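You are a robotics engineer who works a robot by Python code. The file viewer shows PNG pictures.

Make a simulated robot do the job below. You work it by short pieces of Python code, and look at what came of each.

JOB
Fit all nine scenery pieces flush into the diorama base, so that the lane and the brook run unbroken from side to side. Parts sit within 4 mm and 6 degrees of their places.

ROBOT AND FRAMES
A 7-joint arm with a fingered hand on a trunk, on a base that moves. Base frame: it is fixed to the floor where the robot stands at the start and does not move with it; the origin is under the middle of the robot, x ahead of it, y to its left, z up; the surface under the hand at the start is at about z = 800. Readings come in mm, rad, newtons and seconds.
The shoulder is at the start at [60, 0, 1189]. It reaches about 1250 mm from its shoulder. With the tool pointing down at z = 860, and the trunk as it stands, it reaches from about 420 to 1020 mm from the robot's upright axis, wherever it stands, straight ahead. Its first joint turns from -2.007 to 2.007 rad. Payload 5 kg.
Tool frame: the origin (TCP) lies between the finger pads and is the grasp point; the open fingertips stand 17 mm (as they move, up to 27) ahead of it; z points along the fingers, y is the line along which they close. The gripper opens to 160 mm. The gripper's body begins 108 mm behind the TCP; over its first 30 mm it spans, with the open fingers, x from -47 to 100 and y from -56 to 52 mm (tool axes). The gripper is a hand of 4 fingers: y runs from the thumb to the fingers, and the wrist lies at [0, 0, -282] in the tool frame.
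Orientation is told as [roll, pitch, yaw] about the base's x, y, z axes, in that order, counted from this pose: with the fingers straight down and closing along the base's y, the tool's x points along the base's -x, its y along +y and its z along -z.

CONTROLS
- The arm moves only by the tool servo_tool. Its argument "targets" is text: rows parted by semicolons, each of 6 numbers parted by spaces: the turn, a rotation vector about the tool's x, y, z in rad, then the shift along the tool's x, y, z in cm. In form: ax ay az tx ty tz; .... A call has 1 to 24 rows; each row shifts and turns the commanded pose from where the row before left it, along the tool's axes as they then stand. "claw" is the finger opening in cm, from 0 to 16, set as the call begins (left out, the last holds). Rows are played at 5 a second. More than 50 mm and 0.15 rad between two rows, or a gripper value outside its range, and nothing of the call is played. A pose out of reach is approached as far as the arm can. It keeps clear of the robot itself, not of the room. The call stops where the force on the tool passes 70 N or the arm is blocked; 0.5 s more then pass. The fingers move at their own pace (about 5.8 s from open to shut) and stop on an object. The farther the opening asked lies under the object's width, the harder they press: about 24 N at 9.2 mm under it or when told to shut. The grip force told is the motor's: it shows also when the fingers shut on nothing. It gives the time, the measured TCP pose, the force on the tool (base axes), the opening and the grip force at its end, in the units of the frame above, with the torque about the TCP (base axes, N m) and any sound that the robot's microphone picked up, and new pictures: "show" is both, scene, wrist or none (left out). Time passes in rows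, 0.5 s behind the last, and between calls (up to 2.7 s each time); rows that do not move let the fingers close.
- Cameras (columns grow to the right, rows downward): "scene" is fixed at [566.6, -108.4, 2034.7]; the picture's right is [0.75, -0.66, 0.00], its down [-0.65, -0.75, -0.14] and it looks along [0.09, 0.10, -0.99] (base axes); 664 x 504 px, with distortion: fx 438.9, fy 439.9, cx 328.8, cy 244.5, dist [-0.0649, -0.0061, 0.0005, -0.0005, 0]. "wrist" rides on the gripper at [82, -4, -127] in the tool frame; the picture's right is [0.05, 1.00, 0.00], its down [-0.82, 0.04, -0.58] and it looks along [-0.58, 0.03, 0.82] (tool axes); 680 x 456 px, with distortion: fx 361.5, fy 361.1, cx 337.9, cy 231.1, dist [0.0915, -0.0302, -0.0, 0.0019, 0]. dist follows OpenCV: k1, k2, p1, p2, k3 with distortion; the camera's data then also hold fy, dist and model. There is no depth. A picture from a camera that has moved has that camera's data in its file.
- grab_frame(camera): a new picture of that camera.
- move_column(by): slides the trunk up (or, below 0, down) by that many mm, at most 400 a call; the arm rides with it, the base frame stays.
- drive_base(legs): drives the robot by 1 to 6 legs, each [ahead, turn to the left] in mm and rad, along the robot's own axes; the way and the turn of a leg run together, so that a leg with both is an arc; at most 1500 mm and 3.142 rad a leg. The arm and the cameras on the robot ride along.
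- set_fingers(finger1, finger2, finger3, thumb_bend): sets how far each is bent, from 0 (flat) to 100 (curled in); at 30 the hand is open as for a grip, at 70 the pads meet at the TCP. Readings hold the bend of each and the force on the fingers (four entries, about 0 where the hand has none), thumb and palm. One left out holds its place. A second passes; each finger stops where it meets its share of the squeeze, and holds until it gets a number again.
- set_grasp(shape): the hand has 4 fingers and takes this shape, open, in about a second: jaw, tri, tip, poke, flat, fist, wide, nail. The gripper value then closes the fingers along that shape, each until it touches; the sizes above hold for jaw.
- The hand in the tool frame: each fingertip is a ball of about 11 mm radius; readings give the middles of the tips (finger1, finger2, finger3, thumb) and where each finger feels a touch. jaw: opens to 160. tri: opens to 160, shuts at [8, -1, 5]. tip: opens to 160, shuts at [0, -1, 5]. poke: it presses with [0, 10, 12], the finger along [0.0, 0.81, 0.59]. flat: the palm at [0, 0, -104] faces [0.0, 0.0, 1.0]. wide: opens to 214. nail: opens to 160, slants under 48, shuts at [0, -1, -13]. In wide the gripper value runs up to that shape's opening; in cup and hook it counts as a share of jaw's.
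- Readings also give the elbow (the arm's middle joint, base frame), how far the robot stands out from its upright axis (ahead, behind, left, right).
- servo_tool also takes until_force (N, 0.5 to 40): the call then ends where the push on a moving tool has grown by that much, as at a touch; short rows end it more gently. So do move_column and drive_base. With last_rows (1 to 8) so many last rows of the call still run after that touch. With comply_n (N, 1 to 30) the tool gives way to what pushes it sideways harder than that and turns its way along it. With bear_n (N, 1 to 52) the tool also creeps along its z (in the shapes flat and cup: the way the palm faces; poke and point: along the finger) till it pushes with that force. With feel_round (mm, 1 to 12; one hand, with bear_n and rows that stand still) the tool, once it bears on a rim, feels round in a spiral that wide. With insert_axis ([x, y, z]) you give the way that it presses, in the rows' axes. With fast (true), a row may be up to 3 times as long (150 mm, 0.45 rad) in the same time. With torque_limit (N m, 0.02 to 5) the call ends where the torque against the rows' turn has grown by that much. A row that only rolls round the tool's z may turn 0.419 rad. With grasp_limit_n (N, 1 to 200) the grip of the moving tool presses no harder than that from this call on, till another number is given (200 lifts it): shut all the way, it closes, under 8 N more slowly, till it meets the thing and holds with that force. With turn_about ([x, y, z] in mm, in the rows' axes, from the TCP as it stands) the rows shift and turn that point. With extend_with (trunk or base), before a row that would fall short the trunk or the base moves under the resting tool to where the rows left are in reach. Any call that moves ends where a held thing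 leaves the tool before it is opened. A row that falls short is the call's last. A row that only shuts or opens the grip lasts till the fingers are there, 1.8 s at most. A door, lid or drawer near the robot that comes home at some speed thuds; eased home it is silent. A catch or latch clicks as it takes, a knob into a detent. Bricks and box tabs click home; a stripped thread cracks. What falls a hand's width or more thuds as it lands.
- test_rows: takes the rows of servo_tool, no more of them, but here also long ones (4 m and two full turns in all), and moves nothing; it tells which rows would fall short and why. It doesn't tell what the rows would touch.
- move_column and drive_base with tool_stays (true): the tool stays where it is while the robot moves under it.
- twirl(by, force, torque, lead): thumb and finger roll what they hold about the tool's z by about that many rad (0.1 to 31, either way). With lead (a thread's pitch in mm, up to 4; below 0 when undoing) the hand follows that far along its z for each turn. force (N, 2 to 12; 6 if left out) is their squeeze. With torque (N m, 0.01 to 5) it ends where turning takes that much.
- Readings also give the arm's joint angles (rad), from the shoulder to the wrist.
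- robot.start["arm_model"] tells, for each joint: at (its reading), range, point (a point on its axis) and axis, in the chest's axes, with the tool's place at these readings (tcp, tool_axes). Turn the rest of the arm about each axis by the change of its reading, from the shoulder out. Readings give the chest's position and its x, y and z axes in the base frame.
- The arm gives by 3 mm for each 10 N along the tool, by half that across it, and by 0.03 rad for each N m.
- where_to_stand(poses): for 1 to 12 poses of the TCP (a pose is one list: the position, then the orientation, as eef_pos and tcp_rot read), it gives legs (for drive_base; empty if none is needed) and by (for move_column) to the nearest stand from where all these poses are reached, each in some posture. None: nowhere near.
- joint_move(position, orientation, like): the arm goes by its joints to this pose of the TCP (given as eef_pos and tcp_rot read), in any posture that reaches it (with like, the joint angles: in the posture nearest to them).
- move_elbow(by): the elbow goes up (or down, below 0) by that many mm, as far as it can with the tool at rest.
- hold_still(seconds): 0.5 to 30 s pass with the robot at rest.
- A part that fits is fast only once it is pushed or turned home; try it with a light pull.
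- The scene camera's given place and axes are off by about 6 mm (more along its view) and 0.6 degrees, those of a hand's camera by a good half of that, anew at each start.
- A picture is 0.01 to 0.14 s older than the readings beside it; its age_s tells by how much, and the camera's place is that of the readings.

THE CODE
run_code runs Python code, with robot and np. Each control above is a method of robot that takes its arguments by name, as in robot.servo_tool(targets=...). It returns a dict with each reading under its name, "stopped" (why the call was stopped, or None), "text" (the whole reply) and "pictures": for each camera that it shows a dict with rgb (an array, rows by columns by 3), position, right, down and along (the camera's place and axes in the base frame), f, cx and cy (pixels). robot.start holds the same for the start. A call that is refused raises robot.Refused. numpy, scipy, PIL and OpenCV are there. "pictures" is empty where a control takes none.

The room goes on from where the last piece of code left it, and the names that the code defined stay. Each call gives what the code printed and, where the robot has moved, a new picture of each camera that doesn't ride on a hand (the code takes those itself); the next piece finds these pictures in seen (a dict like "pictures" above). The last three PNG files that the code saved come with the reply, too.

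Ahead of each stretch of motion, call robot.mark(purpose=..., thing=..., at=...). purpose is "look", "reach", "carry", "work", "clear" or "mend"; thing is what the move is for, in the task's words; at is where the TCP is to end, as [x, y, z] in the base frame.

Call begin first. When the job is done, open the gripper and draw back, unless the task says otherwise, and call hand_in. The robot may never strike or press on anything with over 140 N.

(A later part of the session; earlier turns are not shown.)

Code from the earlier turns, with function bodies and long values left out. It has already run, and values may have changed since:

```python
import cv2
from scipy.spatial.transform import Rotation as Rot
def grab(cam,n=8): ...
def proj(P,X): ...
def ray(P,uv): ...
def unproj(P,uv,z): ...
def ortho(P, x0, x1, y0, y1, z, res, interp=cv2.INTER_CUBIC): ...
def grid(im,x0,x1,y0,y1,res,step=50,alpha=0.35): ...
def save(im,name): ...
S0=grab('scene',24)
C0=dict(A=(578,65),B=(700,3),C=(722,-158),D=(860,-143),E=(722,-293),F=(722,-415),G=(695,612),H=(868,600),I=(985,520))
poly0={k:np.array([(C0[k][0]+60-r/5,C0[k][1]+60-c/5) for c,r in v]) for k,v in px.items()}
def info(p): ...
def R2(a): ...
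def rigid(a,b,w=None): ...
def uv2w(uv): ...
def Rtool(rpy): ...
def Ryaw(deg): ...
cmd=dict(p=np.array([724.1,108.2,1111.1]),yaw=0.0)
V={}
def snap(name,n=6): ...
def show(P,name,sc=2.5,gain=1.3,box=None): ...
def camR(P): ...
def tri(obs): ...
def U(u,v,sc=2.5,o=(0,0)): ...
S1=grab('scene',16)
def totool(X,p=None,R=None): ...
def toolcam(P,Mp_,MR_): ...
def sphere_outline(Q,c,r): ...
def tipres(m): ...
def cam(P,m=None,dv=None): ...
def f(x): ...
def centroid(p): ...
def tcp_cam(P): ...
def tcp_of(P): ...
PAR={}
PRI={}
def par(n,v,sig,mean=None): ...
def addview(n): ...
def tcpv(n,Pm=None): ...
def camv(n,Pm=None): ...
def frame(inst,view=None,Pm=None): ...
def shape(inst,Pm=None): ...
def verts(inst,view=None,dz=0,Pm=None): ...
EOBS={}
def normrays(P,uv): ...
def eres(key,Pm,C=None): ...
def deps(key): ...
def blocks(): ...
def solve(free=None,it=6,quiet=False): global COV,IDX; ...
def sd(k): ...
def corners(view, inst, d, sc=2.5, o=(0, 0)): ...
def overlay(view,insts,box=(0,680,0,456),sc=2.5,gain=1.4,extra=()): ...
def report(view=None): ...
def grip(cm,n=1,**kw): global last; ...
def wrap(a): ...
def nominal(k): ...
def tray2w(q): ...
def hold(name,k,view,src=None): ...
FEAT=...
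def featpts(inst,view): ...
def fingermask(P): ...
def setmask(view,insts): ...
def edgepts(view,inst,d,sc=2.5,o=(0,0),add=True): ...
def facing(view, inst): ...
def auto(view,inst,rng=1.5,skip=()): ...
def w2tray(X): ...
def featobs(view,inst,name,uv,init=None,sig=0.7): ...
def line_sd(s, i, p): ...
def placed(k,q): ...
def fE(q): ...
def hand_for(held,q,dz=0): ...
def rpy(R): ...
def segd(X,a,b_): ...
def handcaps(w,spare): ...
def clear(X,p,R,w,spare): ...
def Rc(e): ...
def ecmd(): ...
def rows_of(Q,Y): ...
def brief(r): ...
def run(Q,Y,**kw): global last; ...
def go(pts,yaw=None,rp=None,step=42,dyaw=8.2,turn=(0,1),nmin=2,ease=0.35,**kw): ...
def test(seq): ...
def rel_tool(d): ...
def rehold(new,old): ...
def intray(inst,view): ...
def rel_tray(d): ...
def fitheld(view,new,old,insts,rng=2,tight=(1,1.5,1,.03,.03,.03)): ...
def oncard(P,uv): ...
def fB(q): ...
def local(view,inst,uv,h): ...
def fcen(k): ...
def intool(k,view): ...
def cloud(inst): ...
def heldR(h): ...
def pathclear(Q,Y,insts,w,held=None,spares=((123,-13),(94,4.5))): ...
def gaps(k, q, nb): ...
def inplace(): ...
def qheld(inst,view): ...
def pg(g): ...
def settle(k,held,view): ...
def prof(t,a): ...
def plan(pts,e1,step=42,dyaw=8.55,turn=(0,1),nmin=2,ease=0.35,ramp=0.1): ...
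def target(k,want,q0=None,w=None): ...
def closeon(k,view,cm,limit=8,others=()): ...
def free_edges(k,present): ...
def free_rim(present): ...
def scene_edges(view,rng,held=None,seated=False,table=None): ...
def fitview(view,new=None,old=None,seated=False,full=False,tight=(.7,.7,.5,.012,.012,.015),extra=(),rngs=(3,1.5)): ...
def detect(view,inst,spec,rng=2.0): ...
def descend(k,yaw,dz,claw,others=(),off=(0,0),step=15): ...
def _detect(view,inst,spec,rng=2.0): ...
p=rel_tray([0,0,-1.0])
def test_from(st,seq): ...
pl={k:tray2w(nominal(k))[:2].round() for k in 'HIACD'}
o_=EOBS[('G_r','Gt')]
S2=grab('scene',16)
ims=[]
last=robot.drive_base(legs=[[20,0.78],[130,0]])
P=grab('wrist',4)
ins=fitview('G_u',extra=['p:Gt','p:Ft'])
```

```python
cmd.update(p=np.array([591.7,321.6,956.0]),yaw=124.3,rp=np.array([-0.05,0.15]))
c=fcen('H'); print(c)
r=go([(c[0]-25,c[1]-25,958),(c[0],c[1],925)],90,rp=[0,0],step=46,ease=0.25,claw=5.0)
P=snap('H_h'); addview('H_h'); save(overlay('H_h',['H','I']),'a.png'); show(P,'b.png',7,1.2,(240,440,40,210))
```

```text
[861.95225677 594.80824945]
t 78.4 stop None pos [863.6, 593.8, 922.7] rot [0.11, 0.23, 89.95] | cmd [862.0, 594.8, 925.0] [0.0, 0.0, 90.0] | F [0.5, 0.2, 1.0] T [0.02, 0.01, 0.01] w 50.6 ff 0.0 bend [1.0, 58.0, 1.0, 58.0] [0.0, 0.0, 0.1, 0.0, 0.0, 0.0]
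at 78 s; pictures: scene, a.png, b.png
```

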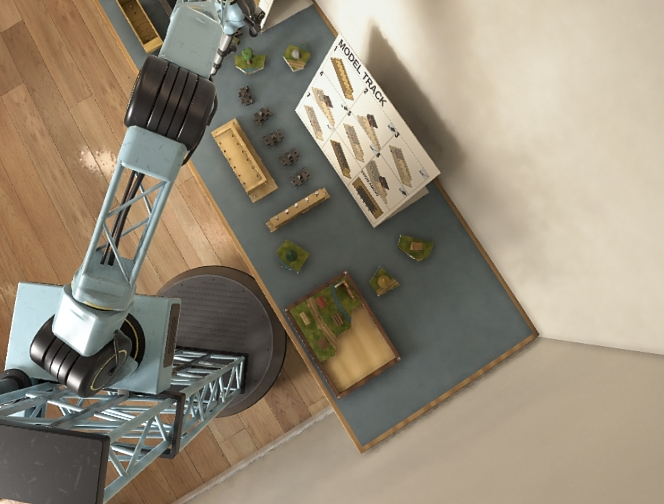

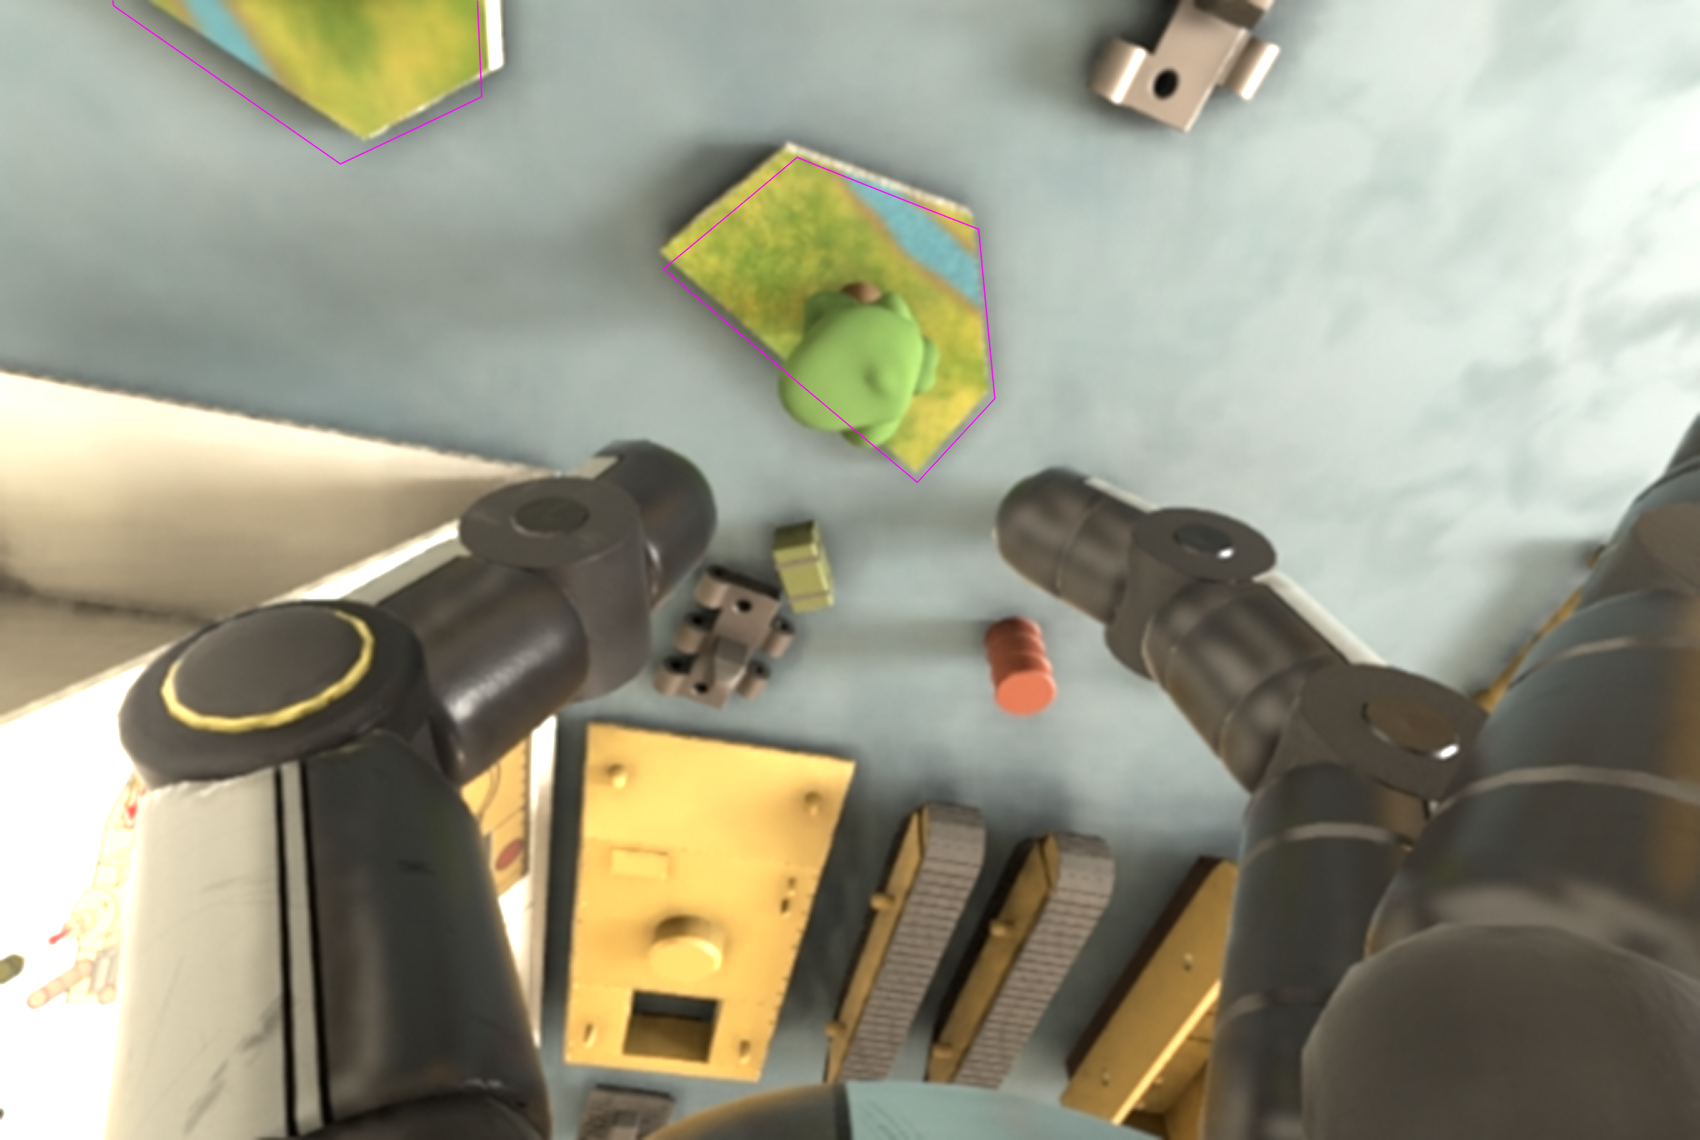

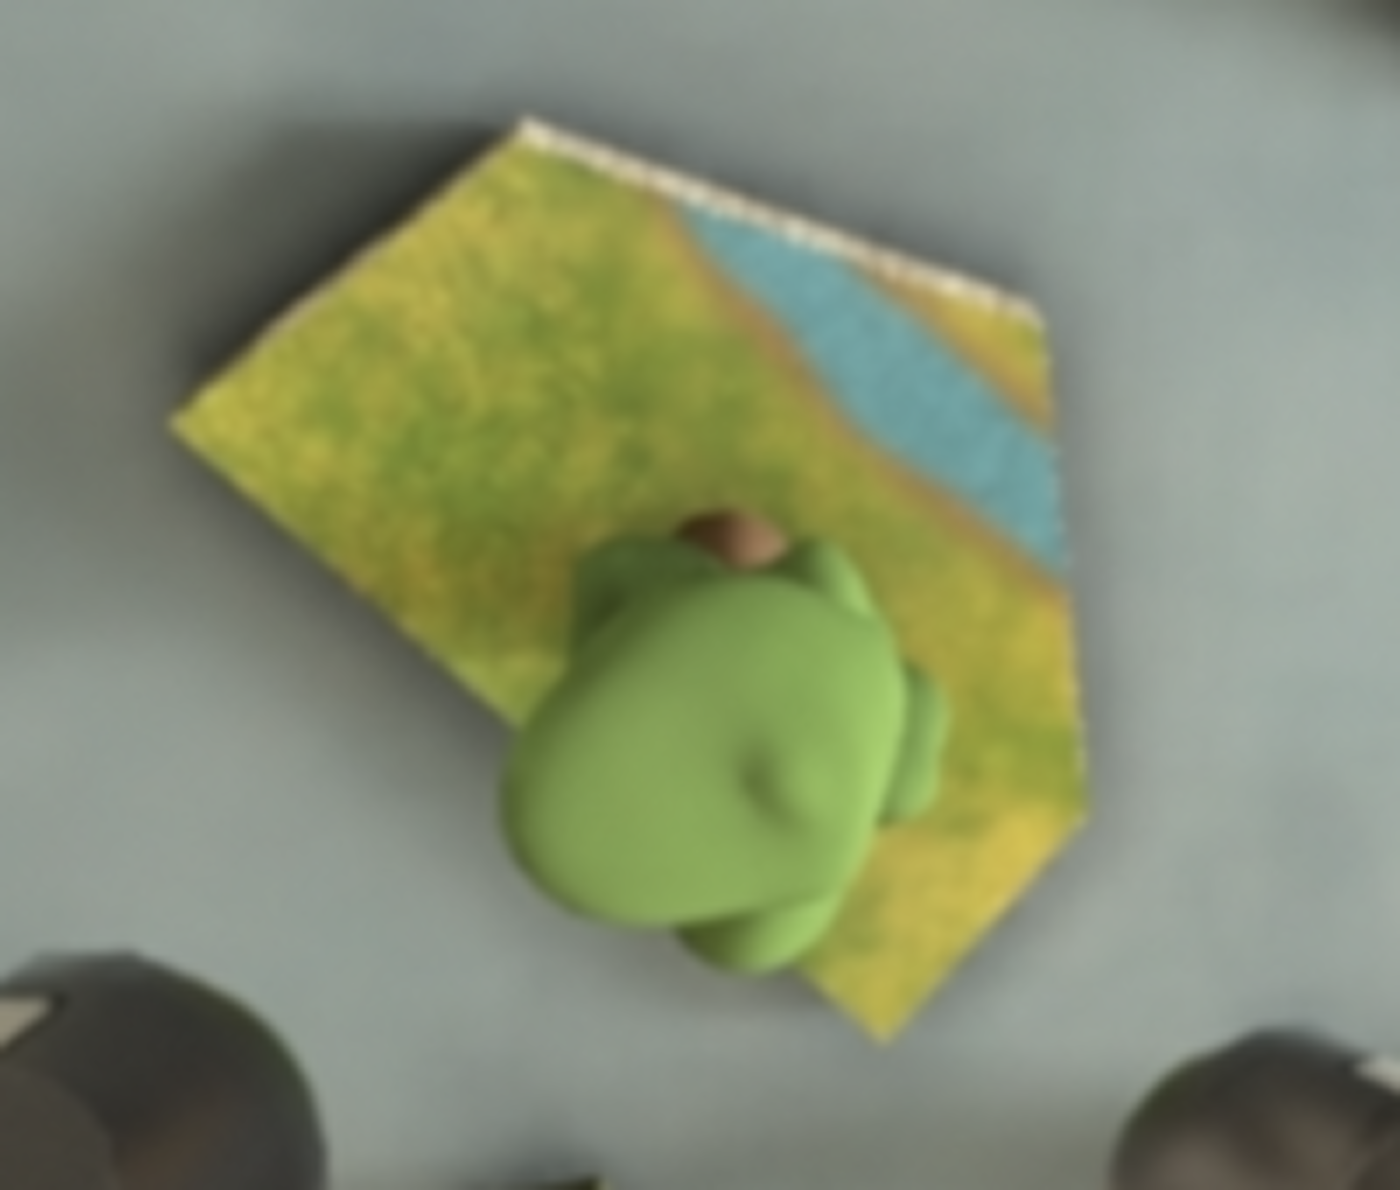

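```python
par('ep',np.zeros(4),[3,3,1,.004])
_tcpv0=tcpv; OLDV=set(V)-{'H_h'}
def tcpv(n,Pm=None):
    Pm=PAR if Pm is None else Pm; p,R=_tcpv0(n,Pm)
    if n in OLDV or n.endswith('_g'): return p,R
    e=Pm['ep']; Rz=Rot.from_rotvec([0,0,e[3]]).as_matrix(); c0=np.array([110,95,0]); return c0+Rz@(p-c0)+e[:3],Rz@R
_deps0=deps
def deps(key): return _deps0(key)+([] if key[0] in OLDV else ['ep'])
o=(240,40)
corners('H_h','H',{0:(168,422),1:(517,142),2:(1043,328),3:(1087,815),4:(884,1045)},7,o); corners('H_h','I',{5:(364,138),4:(489,68)}); solve(['p:H','s:H','p:I'],quiet=True)
FEAT['H']=(20,20,60); setmask('H_h',['H','I'])
for _ in range(2): auto('H_h','H'); auto('G_h','H'); auto('H_h','I',2.5); solve(it=2)
report(['H_h','G_h']); print(info(shape('H')),centroid(shape('H')),PAR['ep'])
p,R=tcpv('H_h'); C=camv('H_h'); c=np.r_[fcen('H'),PAR['zt']]
print('trunk foot',((unproj(C,[U(732,508,7,o)],c[2])-c)@R).round(1))
for h in (30,36,42,48): print(h,((unproj(C,[U(*q,7,o) for q in [(501,790),(905,700),(872,790),(760,577),(650,925),(948,730),(755,972),(575,580),(830,540)]],c[2]+h)-c)@R)[:,:2].round(1).tolist())
# scene view: height from the shift of the crown against the tile
d0=fcen('H')-centroid(poly0['H'])
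for h in (36,42,48):
    X=unproj(S0,proj(S0,[[878.5,627,808]]),808+h)[0]; print(h,(np.r_[X[:2]+d0-c[:2],0]@R).round(1))
qH=target('H',dict(X=0,back=0)); print(placed('H',qH).round(1).tolist())
t=np.linspace(0,2*np.pi,24,endpoint=False)
save(overlay('H_h',['H'],(240,440,40,210),7,1.1,extra=[c+np.c_[16*np.cos(t),16*np.sin(t),0*t+42]]),'a.png')
```

```text
cost 466.8 mount [ 3.5704 -1.4982 -4.7637  0.0059 -0.0046  0.0018] zt [810.2] th [8.4] zb [823.9]
cost 464.6 mount [ 3.5694 -1.4975 -4.7801  0.0059 -0.0045  0.0017] zt [810.2] th [8.4] zb [823.9]
('G_h', 'G') 0:-0.02(49) 1:0.04(57) 2:-0.03(43) 3:-0.01(74) 4:0.02(44)
('G_h', 'H') 2:-0.05(20) 3:0.17(31) 4:-0.13(24)
('H_h', 'H') 0:-0.04(41) 1:-0.04(39) 2:0.09(42) 3:-0.16(9) 4:0.03(23)
('H_h', 'I') 3:0.00(15) 4:-0.00(36) 5:-0.02(38)
v0<80> 44.3 v1<126> 50.2 v2<119> 53.3 v3<132> 36.5 v4<82> 101.3 [-0.32839693  0.50662175] [-0.94644832 -2.8254765  -0.13893546 -0.00123997]
trunk foot [[10.8  0.8  0. ]]
30 [[-5.7, -19.2], [4.4, 16.2], [-4.0, 14.1], [14.5, 2.7], [-18.3, -5.3], [1.8, 20.3], [-22.6, 4.8], [13.5, -13.0], [17.9, 8.4]]
36 [[-3.1, -18.8], [6.7, 15.6], [-1.5, 13.5], [16.6, 2.5], [-15.3, -5.3], [4.2, 19.5], [-19.6, 4.5], [15.5, -12.8], [19.9, 8.0]]
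42 [[-0.6, -18.5], [9.0, 15.0], [1.0, 13.0], [18.6, 2.3], [-12.4, -5.3], [6.6, 18.8], [-16.5, 4.2], [17.6, -12.6], [21.8, 7.6]]
48 [[2.0, -18.1], [11.3, 14.4], [3.6, 12.4], [20.6, 2.0], [-9.5, -5.3], [9.0, 18.1], [-13.4, 3.9], [19.7, -12.4], [23.7, 7.3]]
36 [-8.5 -4.4 -0. ]
42 [-4.9 -2.9 -0. ]
48 [-1.3 -1.4 -0. ]
H target [ -26.11 -137.37] 1.03 {'F': [1.19, -0.91], 'X': [0.45, -0.45], 'back': [-0.16, 0.16]}
[[-0.2, -187.1], [-43.8, -179.6], [-66.2, -134.7], [-36.0, -90.8], [0.2, -85.8]]
at 78 s; pictures: a.png
```

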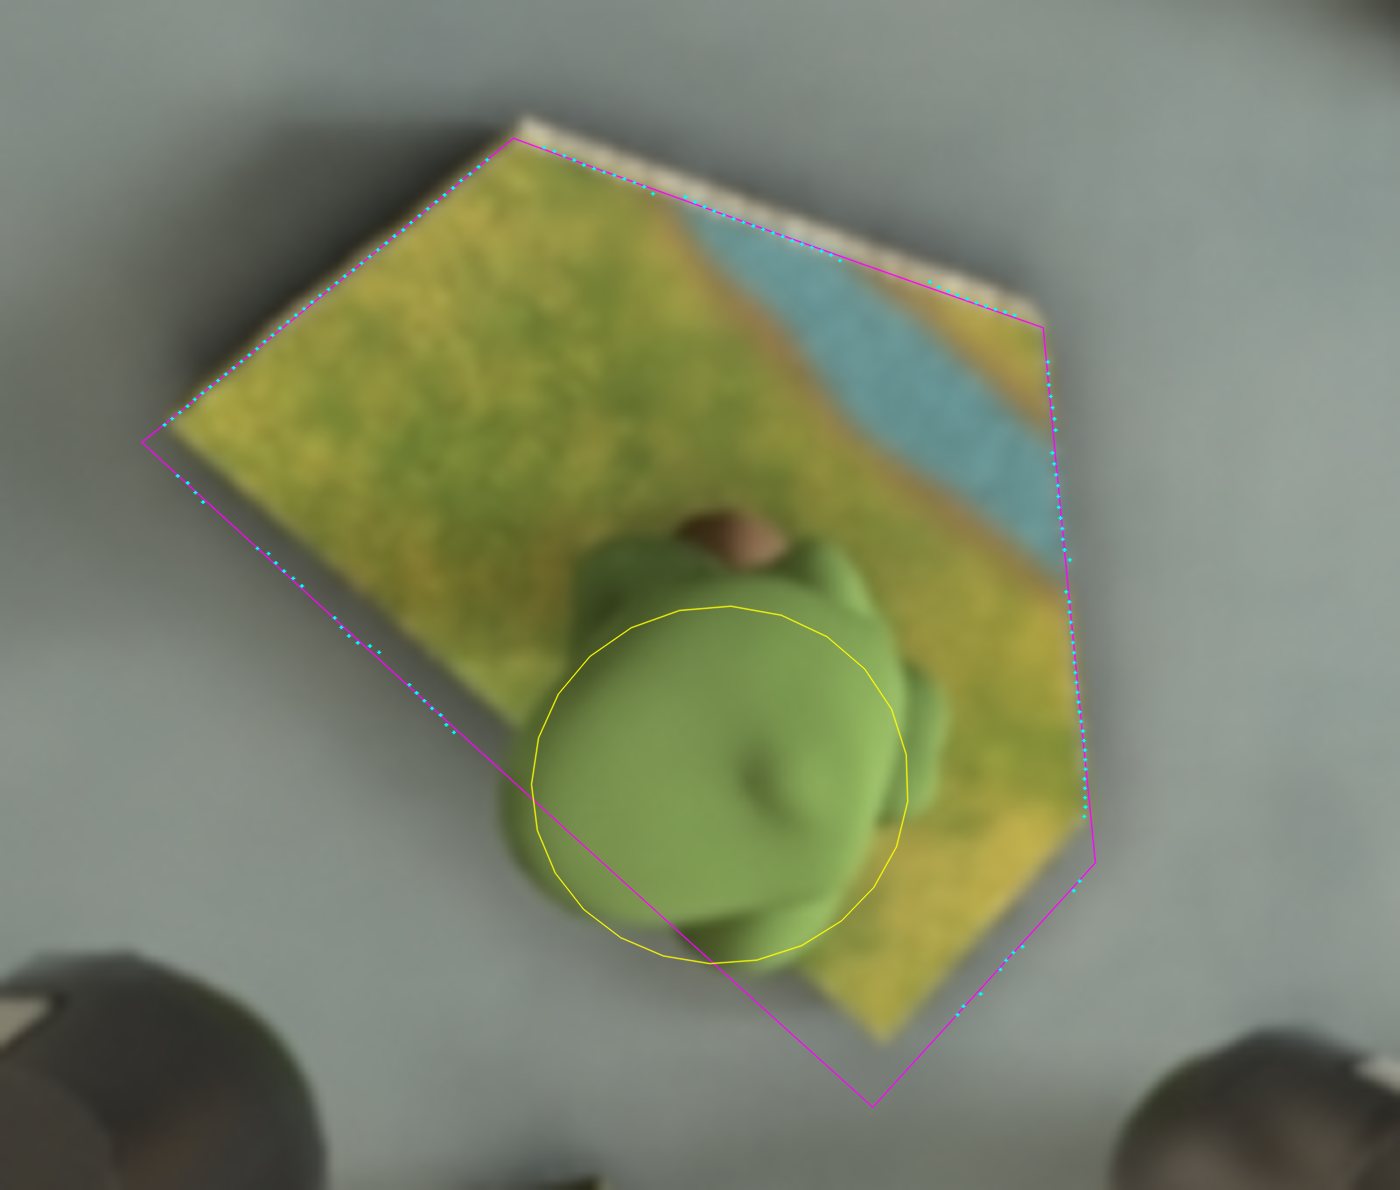

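```python
par('ep',[-1.5,-5,0,0],[6,6,1,.008],np.zeros(4))
corners('H_h','H',{0:(168,422),1:(517,142),2:(1043,328),3:(1087,815),4:(884,1045)},7,o); g_=EOBS.pop(('G_h','H')); solve(['p:H','s:H','p:I'],it=25,quiet=True); EOBS[('G_h','H')]=g_
solve(['p:H','p:I','ep'],it=25,quiet=True); print(PAR['ep']); report(['H_h','G_h'])
setmask('H_h',['H','I'])
for _ in range(2): auto('H_h','H'); auto('G_h','H'); auto('H_h','I',2.5); solve(it=2)
report(['H_h','G_h']); print(info(shape('H')),centroid(shape('H')),PAR['ep'])
p,R=tcpv('H_h'); C=camv('H_h'); c=np.r_[fcen('H'),PAR['zt']]
print('trunk foot',((unproj(C,[U(732,508,7,o)],c[2])-c)@R).round(1))
for h in (30,36,42,48): print(h,((unproj(C,[U(*q,7,o) for q in [(501,790),(905,700),(872,790),(760,577),(650,925),(948,730),(755,972),(575,580),(830,540)]],c[2]+h)-c)@R)[:,:2].round(1).tolist())
d0=fcen('H')-centroid(poly0['H'])
for h in (36,42,48):
    X=unproj(S0,proj(S0,[[878.5,627,808]]),808+h)[0]; print(h,(np.r_[X[:2]+d0-c[:2],0]@R).round(1))
qH=target('H',dict(X=0,back=0)); print(placed('H',qH).round(1).tolist())
save(overlay('H_h',['H'],(240,440,40,210),7,1.1,extra=[c+np.c_[16*np.cos(t),16*np.sin(t),0*t+42]]),'a.png')
```

```text
[-0.45999294  2.42988665  0.04713453  0.00442635]
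('G_h', 'G') 0:-0.02(49) 1:0.04(57) 2:-0.03(43) 3:-0.01(74) 4:0.02(44)
('H_h', 'H') 0:-0.06(2) 1:0.07(2) 2:0.08(2) 3:-0.07(2) 4:0.14(2)
('H_h', 'I') 3:-0.01(15) 4:0.01(36) 5:-0.02(38)
('G_h', 'H') 2:-0.04(20) 3:6.68(31) 4:-0.05(24)
cost 451.0 mount [ 3.5687 -1.4837 -4.7913  0.0059 -0.0045  0.0018] zt [810.2] th [8.4] zb [823.9]
cost 451.7 mount [ 3.5684 -1.4832 -4.7933  0.0059 -0.0045  0.0018] zt [810.2] th [8.4] zb [823.9]
('G_h', 'G') 0:-0.02(49) 1:0.03(57) 2:-0.04(43) 3:-0.02(74) 4:0.02(44)
('H_h', 'H') 0:-0.02(38) 1:0.03(39) 2:0.00(41) 3:-0.00(25) 4:0.01(36)
('H_h', 'I') 3:0.00(15) 4:-0.00(36) 5:-0.02(40)
('G_h', 'H') 2:0.01(23) 4:0.02(24)
v0<78> 41.3 v1<126> 50.3 v2<118> 47.8 v3<133> 33.2 v4<83> 96.1 [-0.59695495  0.20985832] [-0.70004816  2.99139028  0.11053373  0.00401448]
trunk foot [[7.3 0.5 0. ]]
30 [[-9.3, -19.5], [0.9, 16.0], [-7.6, 13.9], [11.0, 2.5], [-21.9, -5.6], [-1.7, 20.0], [-26.2, 4.5], [10.0, -13.3], [14.4, 8.2]]
36 [[-6.7, -19.1], [3.2, 15.4], [-5.0, 13.3], [13.1, 2.3], [-18.9, -5.6], [0.7, 19.3], [-23.1, 4.3], [12.0, -13.1], [16.4, 7.8]]
42 [[-4.1, -18.8], [5.5, 14.7], [-2.5, 12.8], [15.1, 2.0], [-16.0, -5.6], [3.1, 18.6], [-20.1, 4.0], [14.1, -12.9], [18.3, 7.4]]
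48 [[-1.5, -18.4], [7.8, 14.1], [0.1, 12.2], [17.1, 1.8], [-13.0, -5.6], [5.5, 17.9], [-17.0, 3.7], [16.2, -12.7], [20.2, 7.0]]
36 [-8.5 -4.5 -0. ]
42 [-4.9 -2.9 -0. ]
48 [-1.3 -1.4 -0. ]
H target [ -23.95 -134.04] 0.17 {'F': [1.12, 1.02], 'X': [0.03, -0.03], 'back': [-0.01, 0.01]}
[[-0.0, -182.4], [-40.5, -174.0], [-61.6, -128.3], [-33.0, -90.0], [0.0, -86.2]]
at 78 s; pictures: a.png
```

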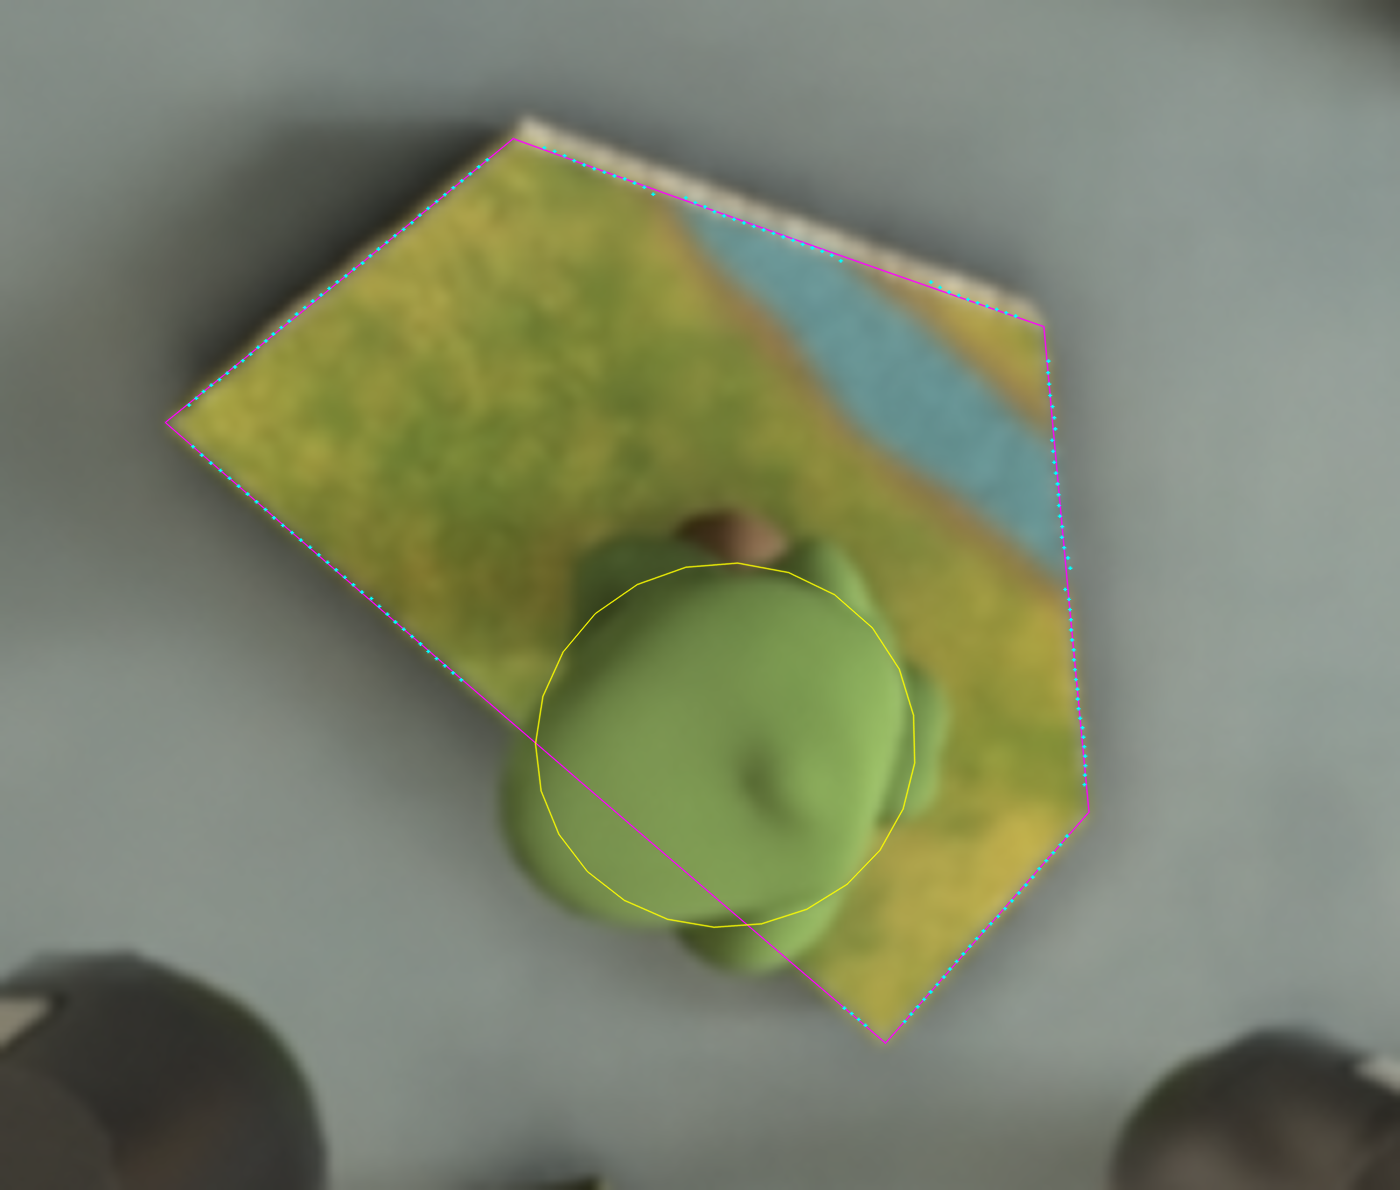

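```python
corners('G_h','H',{4:(284,158),3:(380,82)}); PAR['ep'][:]=0; solve(['p:H','p:I','ep'],it=25,quiet=True); auto('G_h','H'); PRI['ep'][1][:]=[3,3,1,.003]; solve(it=2); report(['G_h','H_h']); print(PAR['ep'],tcpv('H_h')[0]-_tcpv0('H_h')[0])
def toread(p):
    e=PAR['ep']; c0=np.array([110,95,0]); return c0+(np.asarray(p,float)-e[:3]-c0)@Rot.from_rotvec([0,0,e[3]]).as_matrix()
def descend(k,yaw,dz,claw,others=(),off=(0,0),step=15):
    c=toread([*(fcen(k)+off),PAR['zt'][0]+dz]); z=c[2]
    r=go([(c[0],c[1],cmd['p'][2]-0.35*(cmd['p'][2]-z)),(c[0],c[1],z+0.3*(cmd['p'][2]-z)),c],yaw,step=step,claw=claw,ease=0.42,turn=(0,.6))
    n=k+'_l'; snap(n); addview(n); setmask(n,[k]+list(others))
    for g_ in (3.5,2,1.5):
        for i in [k]+list(others): auto(n,i,g_)
        solve(['v:'+n],quiet=True)
    report([n]); d=intool(k,n); print('centre in tool',d); save(overlay(n,[k],(200,480,50,300),5,1.15),'a.png'); return d
d=descend('H',90,49.5,5.2,others='I',off=(0,1.0),step=14)
```

```text
cost 448.1 mount [ 3.5698 -1.4785 -4.8063  0.006  -0.0045  0.0018] zt [810.2] th [8.4] zb [823.9]
('G_h', 'G') 0:-0.03(49) 1:0.02(57) 2:-0.04(43) 3:-0.02(74) 4:0.02(44)
('H_h', 'H') 0:-0.02(38) 1:0.03(39) 2:-0.04(41) 3:0.02(25) 4:-0.02(36)
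('H_h', 'I') 3:0.00(15) 4:-0.00(36) 5:-0.03(40)
('G_h', 'H') 2:0.03(18) 3:-0.09(29) 4:0.02(54)
[-1.12145385  0.39421405 -0.08729204  0.00091457] [-1.5777368   1.08366333 -0.08729204]
t 80.4 stop None pos [864.7, 591.9, 859.3] rot [0.11, 0.11, 89.95] | cmd [863.3, 592.6, 859.8] [0.0, 0.0, 90.0] | F [-0.6, -0.3, 0.2] T [0.0, -0.01, -0.01] w 52.1 ff 0.0 bend [1.0, 57.0, 1.0, 57.0] [0.0, 0.1, 0.0, 0.1, 0.0, 0.1]
('H_l', 'H') 0:0.03(48) 1:-0.02(63) 2:0.04(38) 4:-0.04(40)
('H_l', 'I') 3:-0.18(35) 4:0.35(47) 5:-0.10(42)
centre in tool [-0.25  2.63 49.29]
at 80 s; pictures: scene, a.png
```

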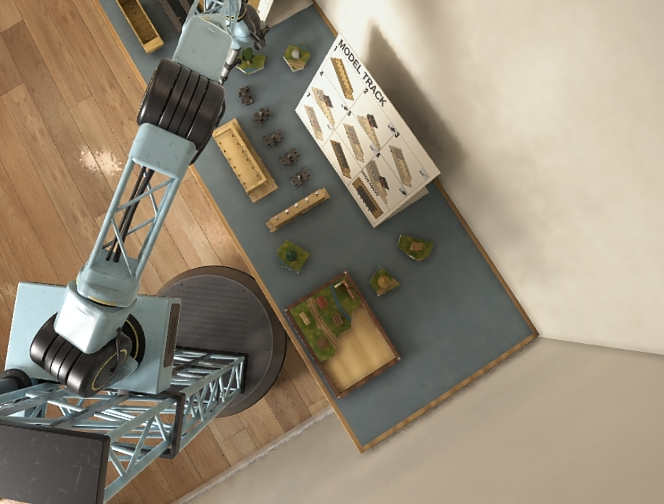

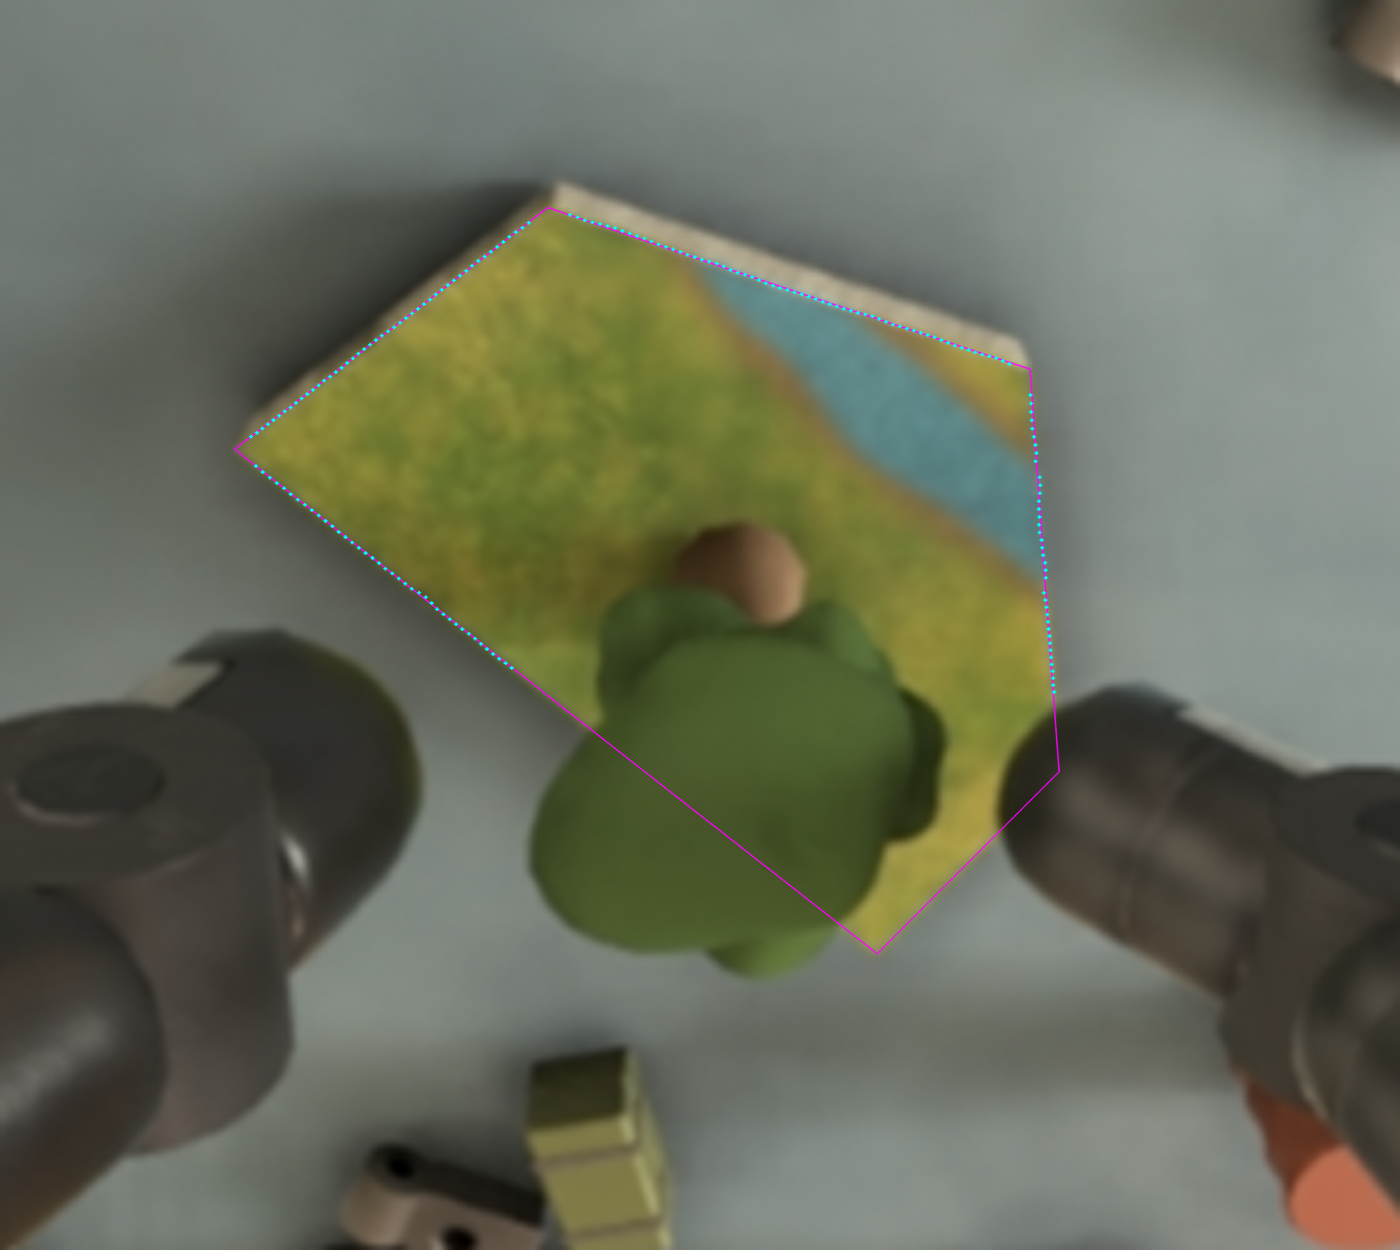

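```python
p,R=tcpv('H_l')
for n,a,b_ in [('left',(501,790),(530,852)),('right lump',(946,735),(944,757)),('far lump',(755,972),(768,977)),('near-left lump',(630,535),(660,589)),('near top',(760,577),(770,636)),('far bottom',(650,925),(660,953)),('notch r',(903,660),(898,688)),('notch r2',(880,824),(886,843)),('near-right lump',(820,538),(835,601))]:
    X,e=tri([(camv('H_h'),U(*a,7,(240,40))),(camv('H_l'),U(*b_,5,(200,50)))]); print(n,((X-p)@R).round(1),'h',round(X[2]-PAR['zt'][0],1),e)
```

```text
left [  2.8 -15.2  -9.3] h 58.6 [0.0, 0.0]
right lump [-0.9 21.9 15.4] h 33.9 [0.1, 0.1]
far lump [-17.7   6.2   1.9] h 47.3 [0.1, 0.1]
near-left lump [15.3 -5.8 14.6] h 34.7 [0.2, 0.2]
near top [14.3  4.4  8.6] h 40.7 [0.3, 0.3]
far bottom [-10.4  -3.6  -4.7] h 53.9 [0.6, 0.6]
notch r [ 3.8 17.7 20. ] h 29.3 [0.4, 0.4]
notch r2 [-6.2 16.4  8.2] h 41.1 [0.0, 0.0]
near-right lump [17.5  9.3  9.1] h 40.2 [0.1, 0.1]
at 80 s; pictures: none, as the robot has not moved
```

```python
def closeon(k,view,cm,limit=8,others=(),shift=(0,0,0),rows=1):
    if rows==1 and not np.any(shift): r=grip(cm,grasp_limit_n=limit)
    else: p=rel_tool(shift); r=run(np.array([cmd['p']]+[p]*rows),np.array([ecmd()]*(rows+1)),claw=cm,grasp_limit_n=limit)
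    print([l for l in r['text'].split('\n') if l.startswith(('touch','mean','fingertips'))])
    n=k+'_g'; snap(n); p,R=tcpv(view); V[n]['tcp']=(p+R@np.array(shift,float),R); addview(n); hold(k+'h',k,n); PRI['p:'+k+'h'][1][3:5]=.02; PRI['p:'+k+'h'][1][2]=.7; setmask(n,[k+'h']+list(others))
    for g_ in (4,2.5,1.5): auto(n,k+'h',g_); solve(['p:'+k+'h'],quiet=True)
    report([n]); print(PAR['p:'+k+'h'][:3],np.degrees(PAR['p:'+k+'h'][3:])); save(overlay(n,[k+'h'],(200,480,50,300),5,1.2),'b.png')
closeon('H','H_l',1.8,limit=6,shift=(0,1.8,0),rows=7)
```

```text
t 82.0 stop None pos [863.0, 592.2, 858.6] rot [0.11, 0.11, 89.95] | cmd [861.5, 592.6, 859.8] [0.0, 0.0, 90.0] | F [0.3, 0.6, 0.6] T [0.0, 0.01, -0.01] w 31.6 ff 5.9 bend [17.0, 63.0, 14.0, 62.0] [0.0, 3.8, 0.1, 0.0, 4.3, 0.0]
['mean force: [0.07, 0.07, 0.3]', 'fingertips: [[29.9, 104.6, 0.0], [-0.6, 26.1, 6.3], [-29.7, 108.3, -2.2], [-1.0, -28.2, 3.8]]', 'touch: [-, [-3.5, 18.0, 9.2], -, [-3.9, -17.4, 1.3]]']
('H_g', 'Hh') 0:-0.00(48) 1:-0.03(64) 2:-0.04(37) 4:-0.07(36)
[-1.14289261 -0.795702   48.65023255] [ -0.69185165  -0.68043649 -39.65960323]
at 82 s; pictures: scene, b.png
```

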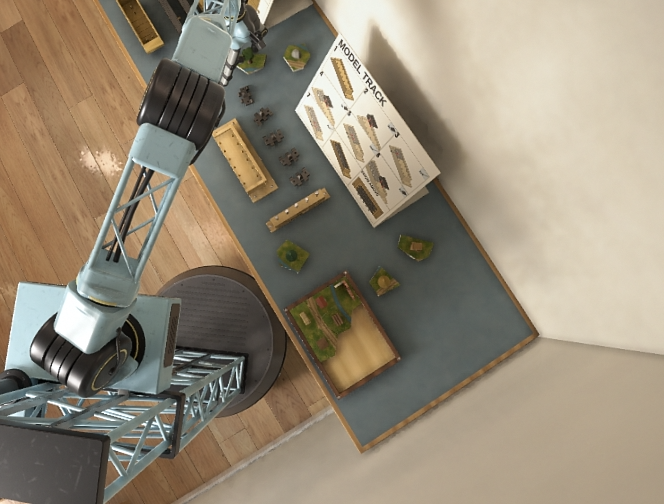

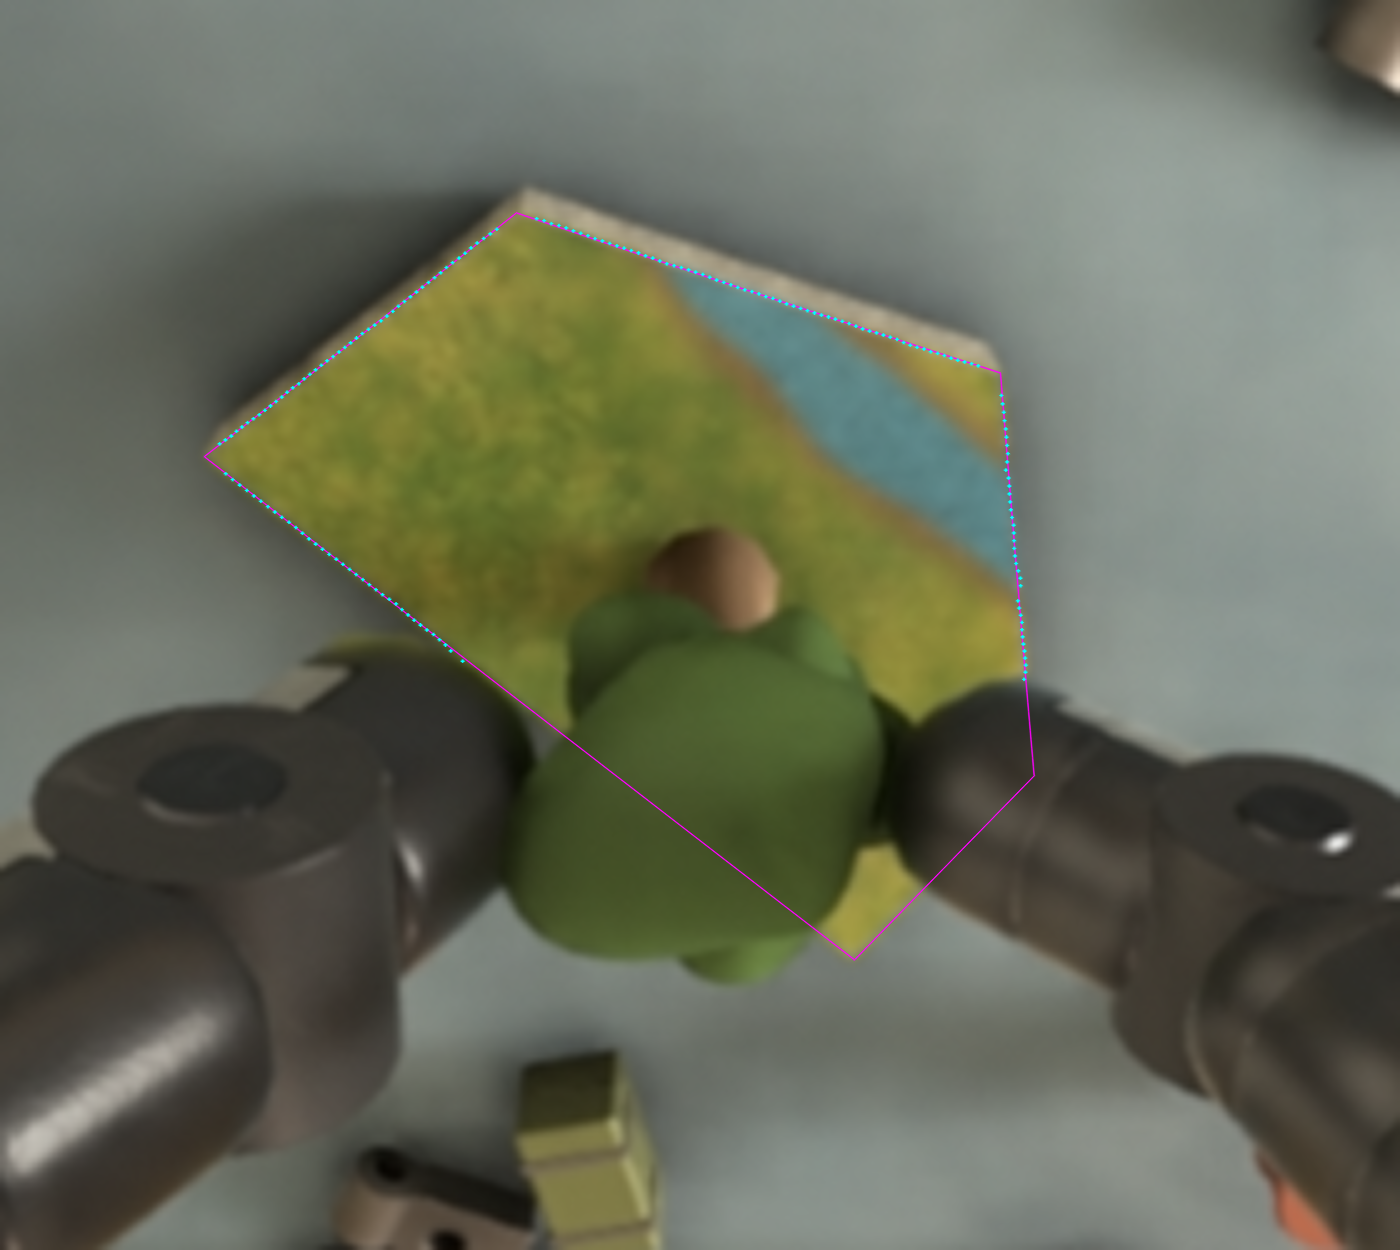

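```python
robot.mark(purpose='carry',thing='scenery piece with the leafy tree',at=[float(v) for v in hand_for('Hh',qH)[0]])
r=go([cmd['p']+[0,0,20]],step=8); print([l for l in r['text'].split('\n') if l.startswith(('touch','mean','fingertips'))])
def heldcheck(n,new,old):
    snap(n); fitheld(n,new,old,[],tight=(5,5,5,.2,.2,.2))
    for g_ in (4,3,2,1.5): auto(n,new,g_); solve(['p:'+new],quiet=True)
    report([n]); print(PAR['p:'+new][:3],np.degrees(PAR['p:'+new][3:])); save(overlay(n,[new],(180,500,30,300),4,1.3),'b.png')
heldcheck('H_1_g','Hh1','Hh')
```

```text
t 83.3 stop None pos [862.9, 592.2, 876.7] rot [0.11, 0.11, 89.95] | cmd [861.5, 592.6, 879.8] [0.0, 0.0, 90.0] | F [0.0, -0.3, -0.9] T [-0.01, 0.06, 0.01] w 28.9 ff 5.7 bend [17.0, 63.0, 22.0, 63.0] [0.0, 4.2, 0.1, 0.0, 3.8, 0.0]
['fingertips: [[29.9, 104.6, 0.0], [0.6, 24.0, 6.7], [-29.6, 100.0, 1.4], [-0.6, -25.9, 4.6]]', 'touch: [-, [-0.5, 17.3, 7.1], -, [-4.8, -17.5, 3.4]]']
('H_1_g', 'Hh1') 0:-0.00(46) 1:0.00(59) 4:-0.00(13)
[-1.05396264 -0.66589997 49.55332497] [  0.90459514  -0.07326873 -37.79493477]
at 83 s; pictures: scene, b.png
```

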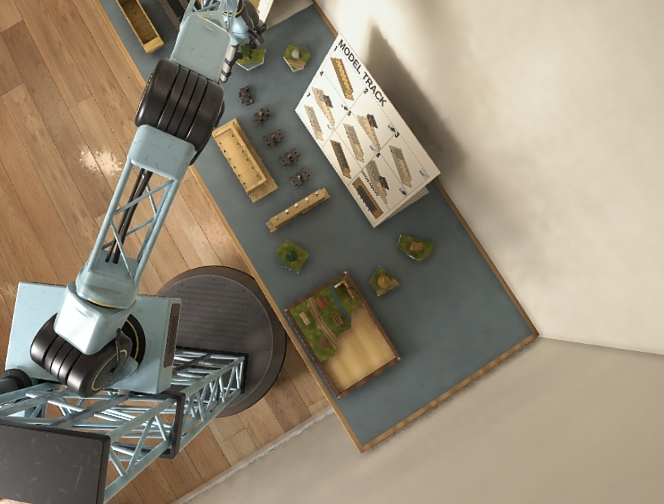

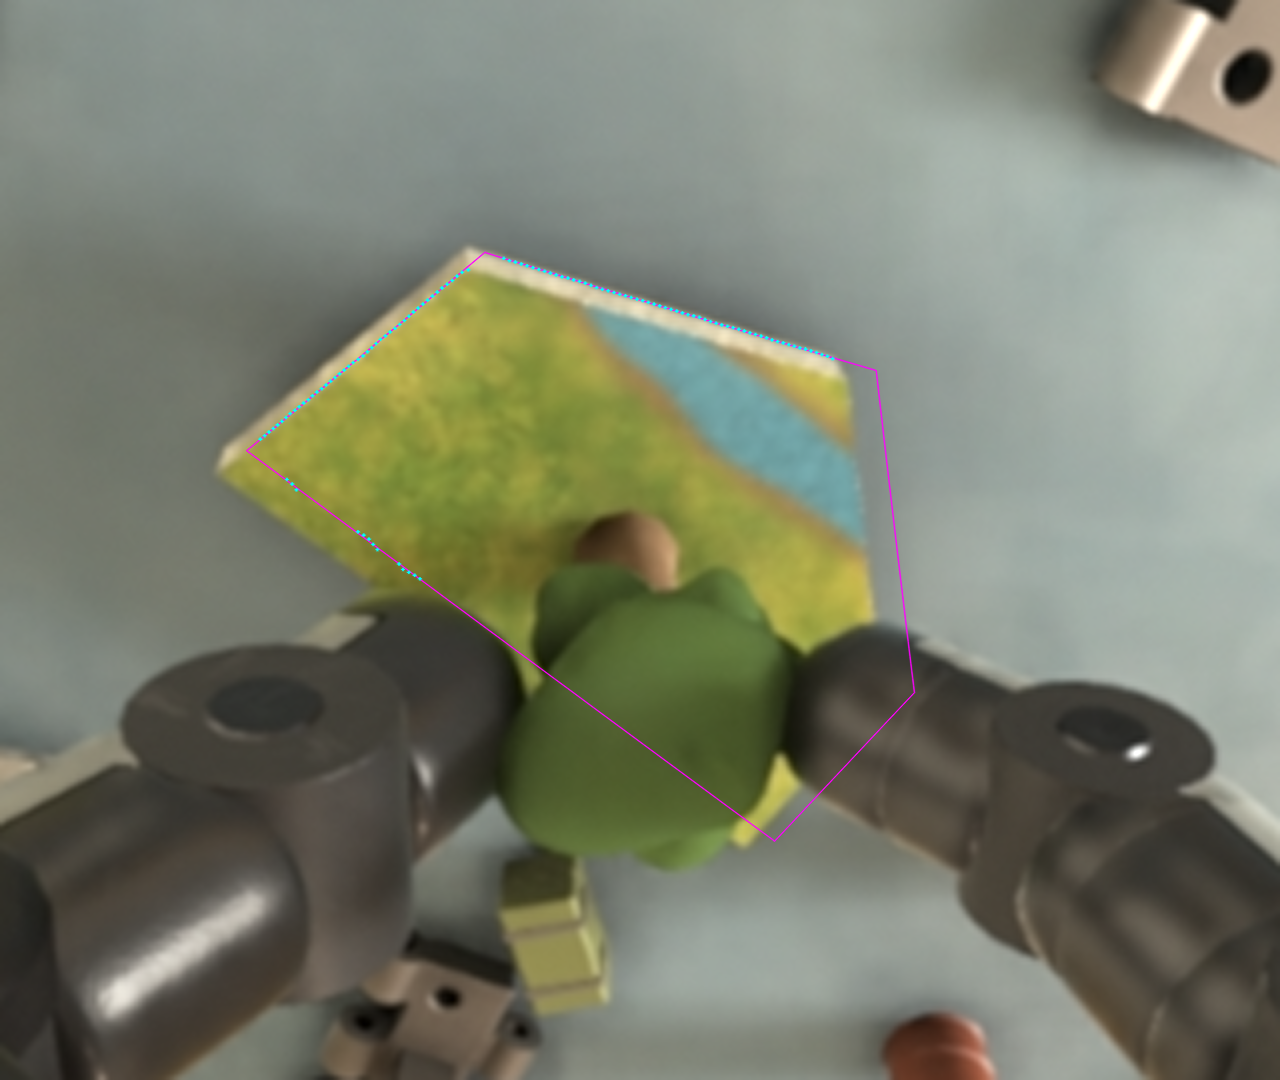

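```python
n='H_1_g'; corners(n,'Hh1',{0:(218,474),1:(463,270),2:(848,380),4:(738,850)},4,(180,30)); solve(['p:Hh1'],it=30,quiet=True); setmask(n,['Hh1'])
for g_ in (2,1.5): auto(n,'Hh1',g_); solve(['p:Hh1'],quiet=True)
report([n]); print(PAR['p:Hh1'][:3],np.degrees(PAR['p:Hh1'][3:]))
for h in ('Hh','Hh1'): q=PAR['p:'+h]; print('crown centre in tool',(q[:3]+heldR(q)@[*centroid(shape('H')),44]).round(2))
P2=grab('wrist',6); print(np.abs(P2['rgb']/P2['rgb'].mean()-V[n]['rgb']/V[n]['rgb'].mean())[80:250,230:410].mean())
```

```text
('H_1_g', 'Hh1') 0:0.04(49) 1:-0.06(54) 2:0.01(34) 4:0.00(27)
[-3.13036979 -3.74217053 49.79885509] [ -5.87737005  -1.22735784 -38.8932581 ]
crown centre in tool [-0.22  0.26  4.67]
crown centre in tool [-1.79  1.28  6.1 ]
0.003928091
at 83 s; pictures: none, as the robot has not moved
```

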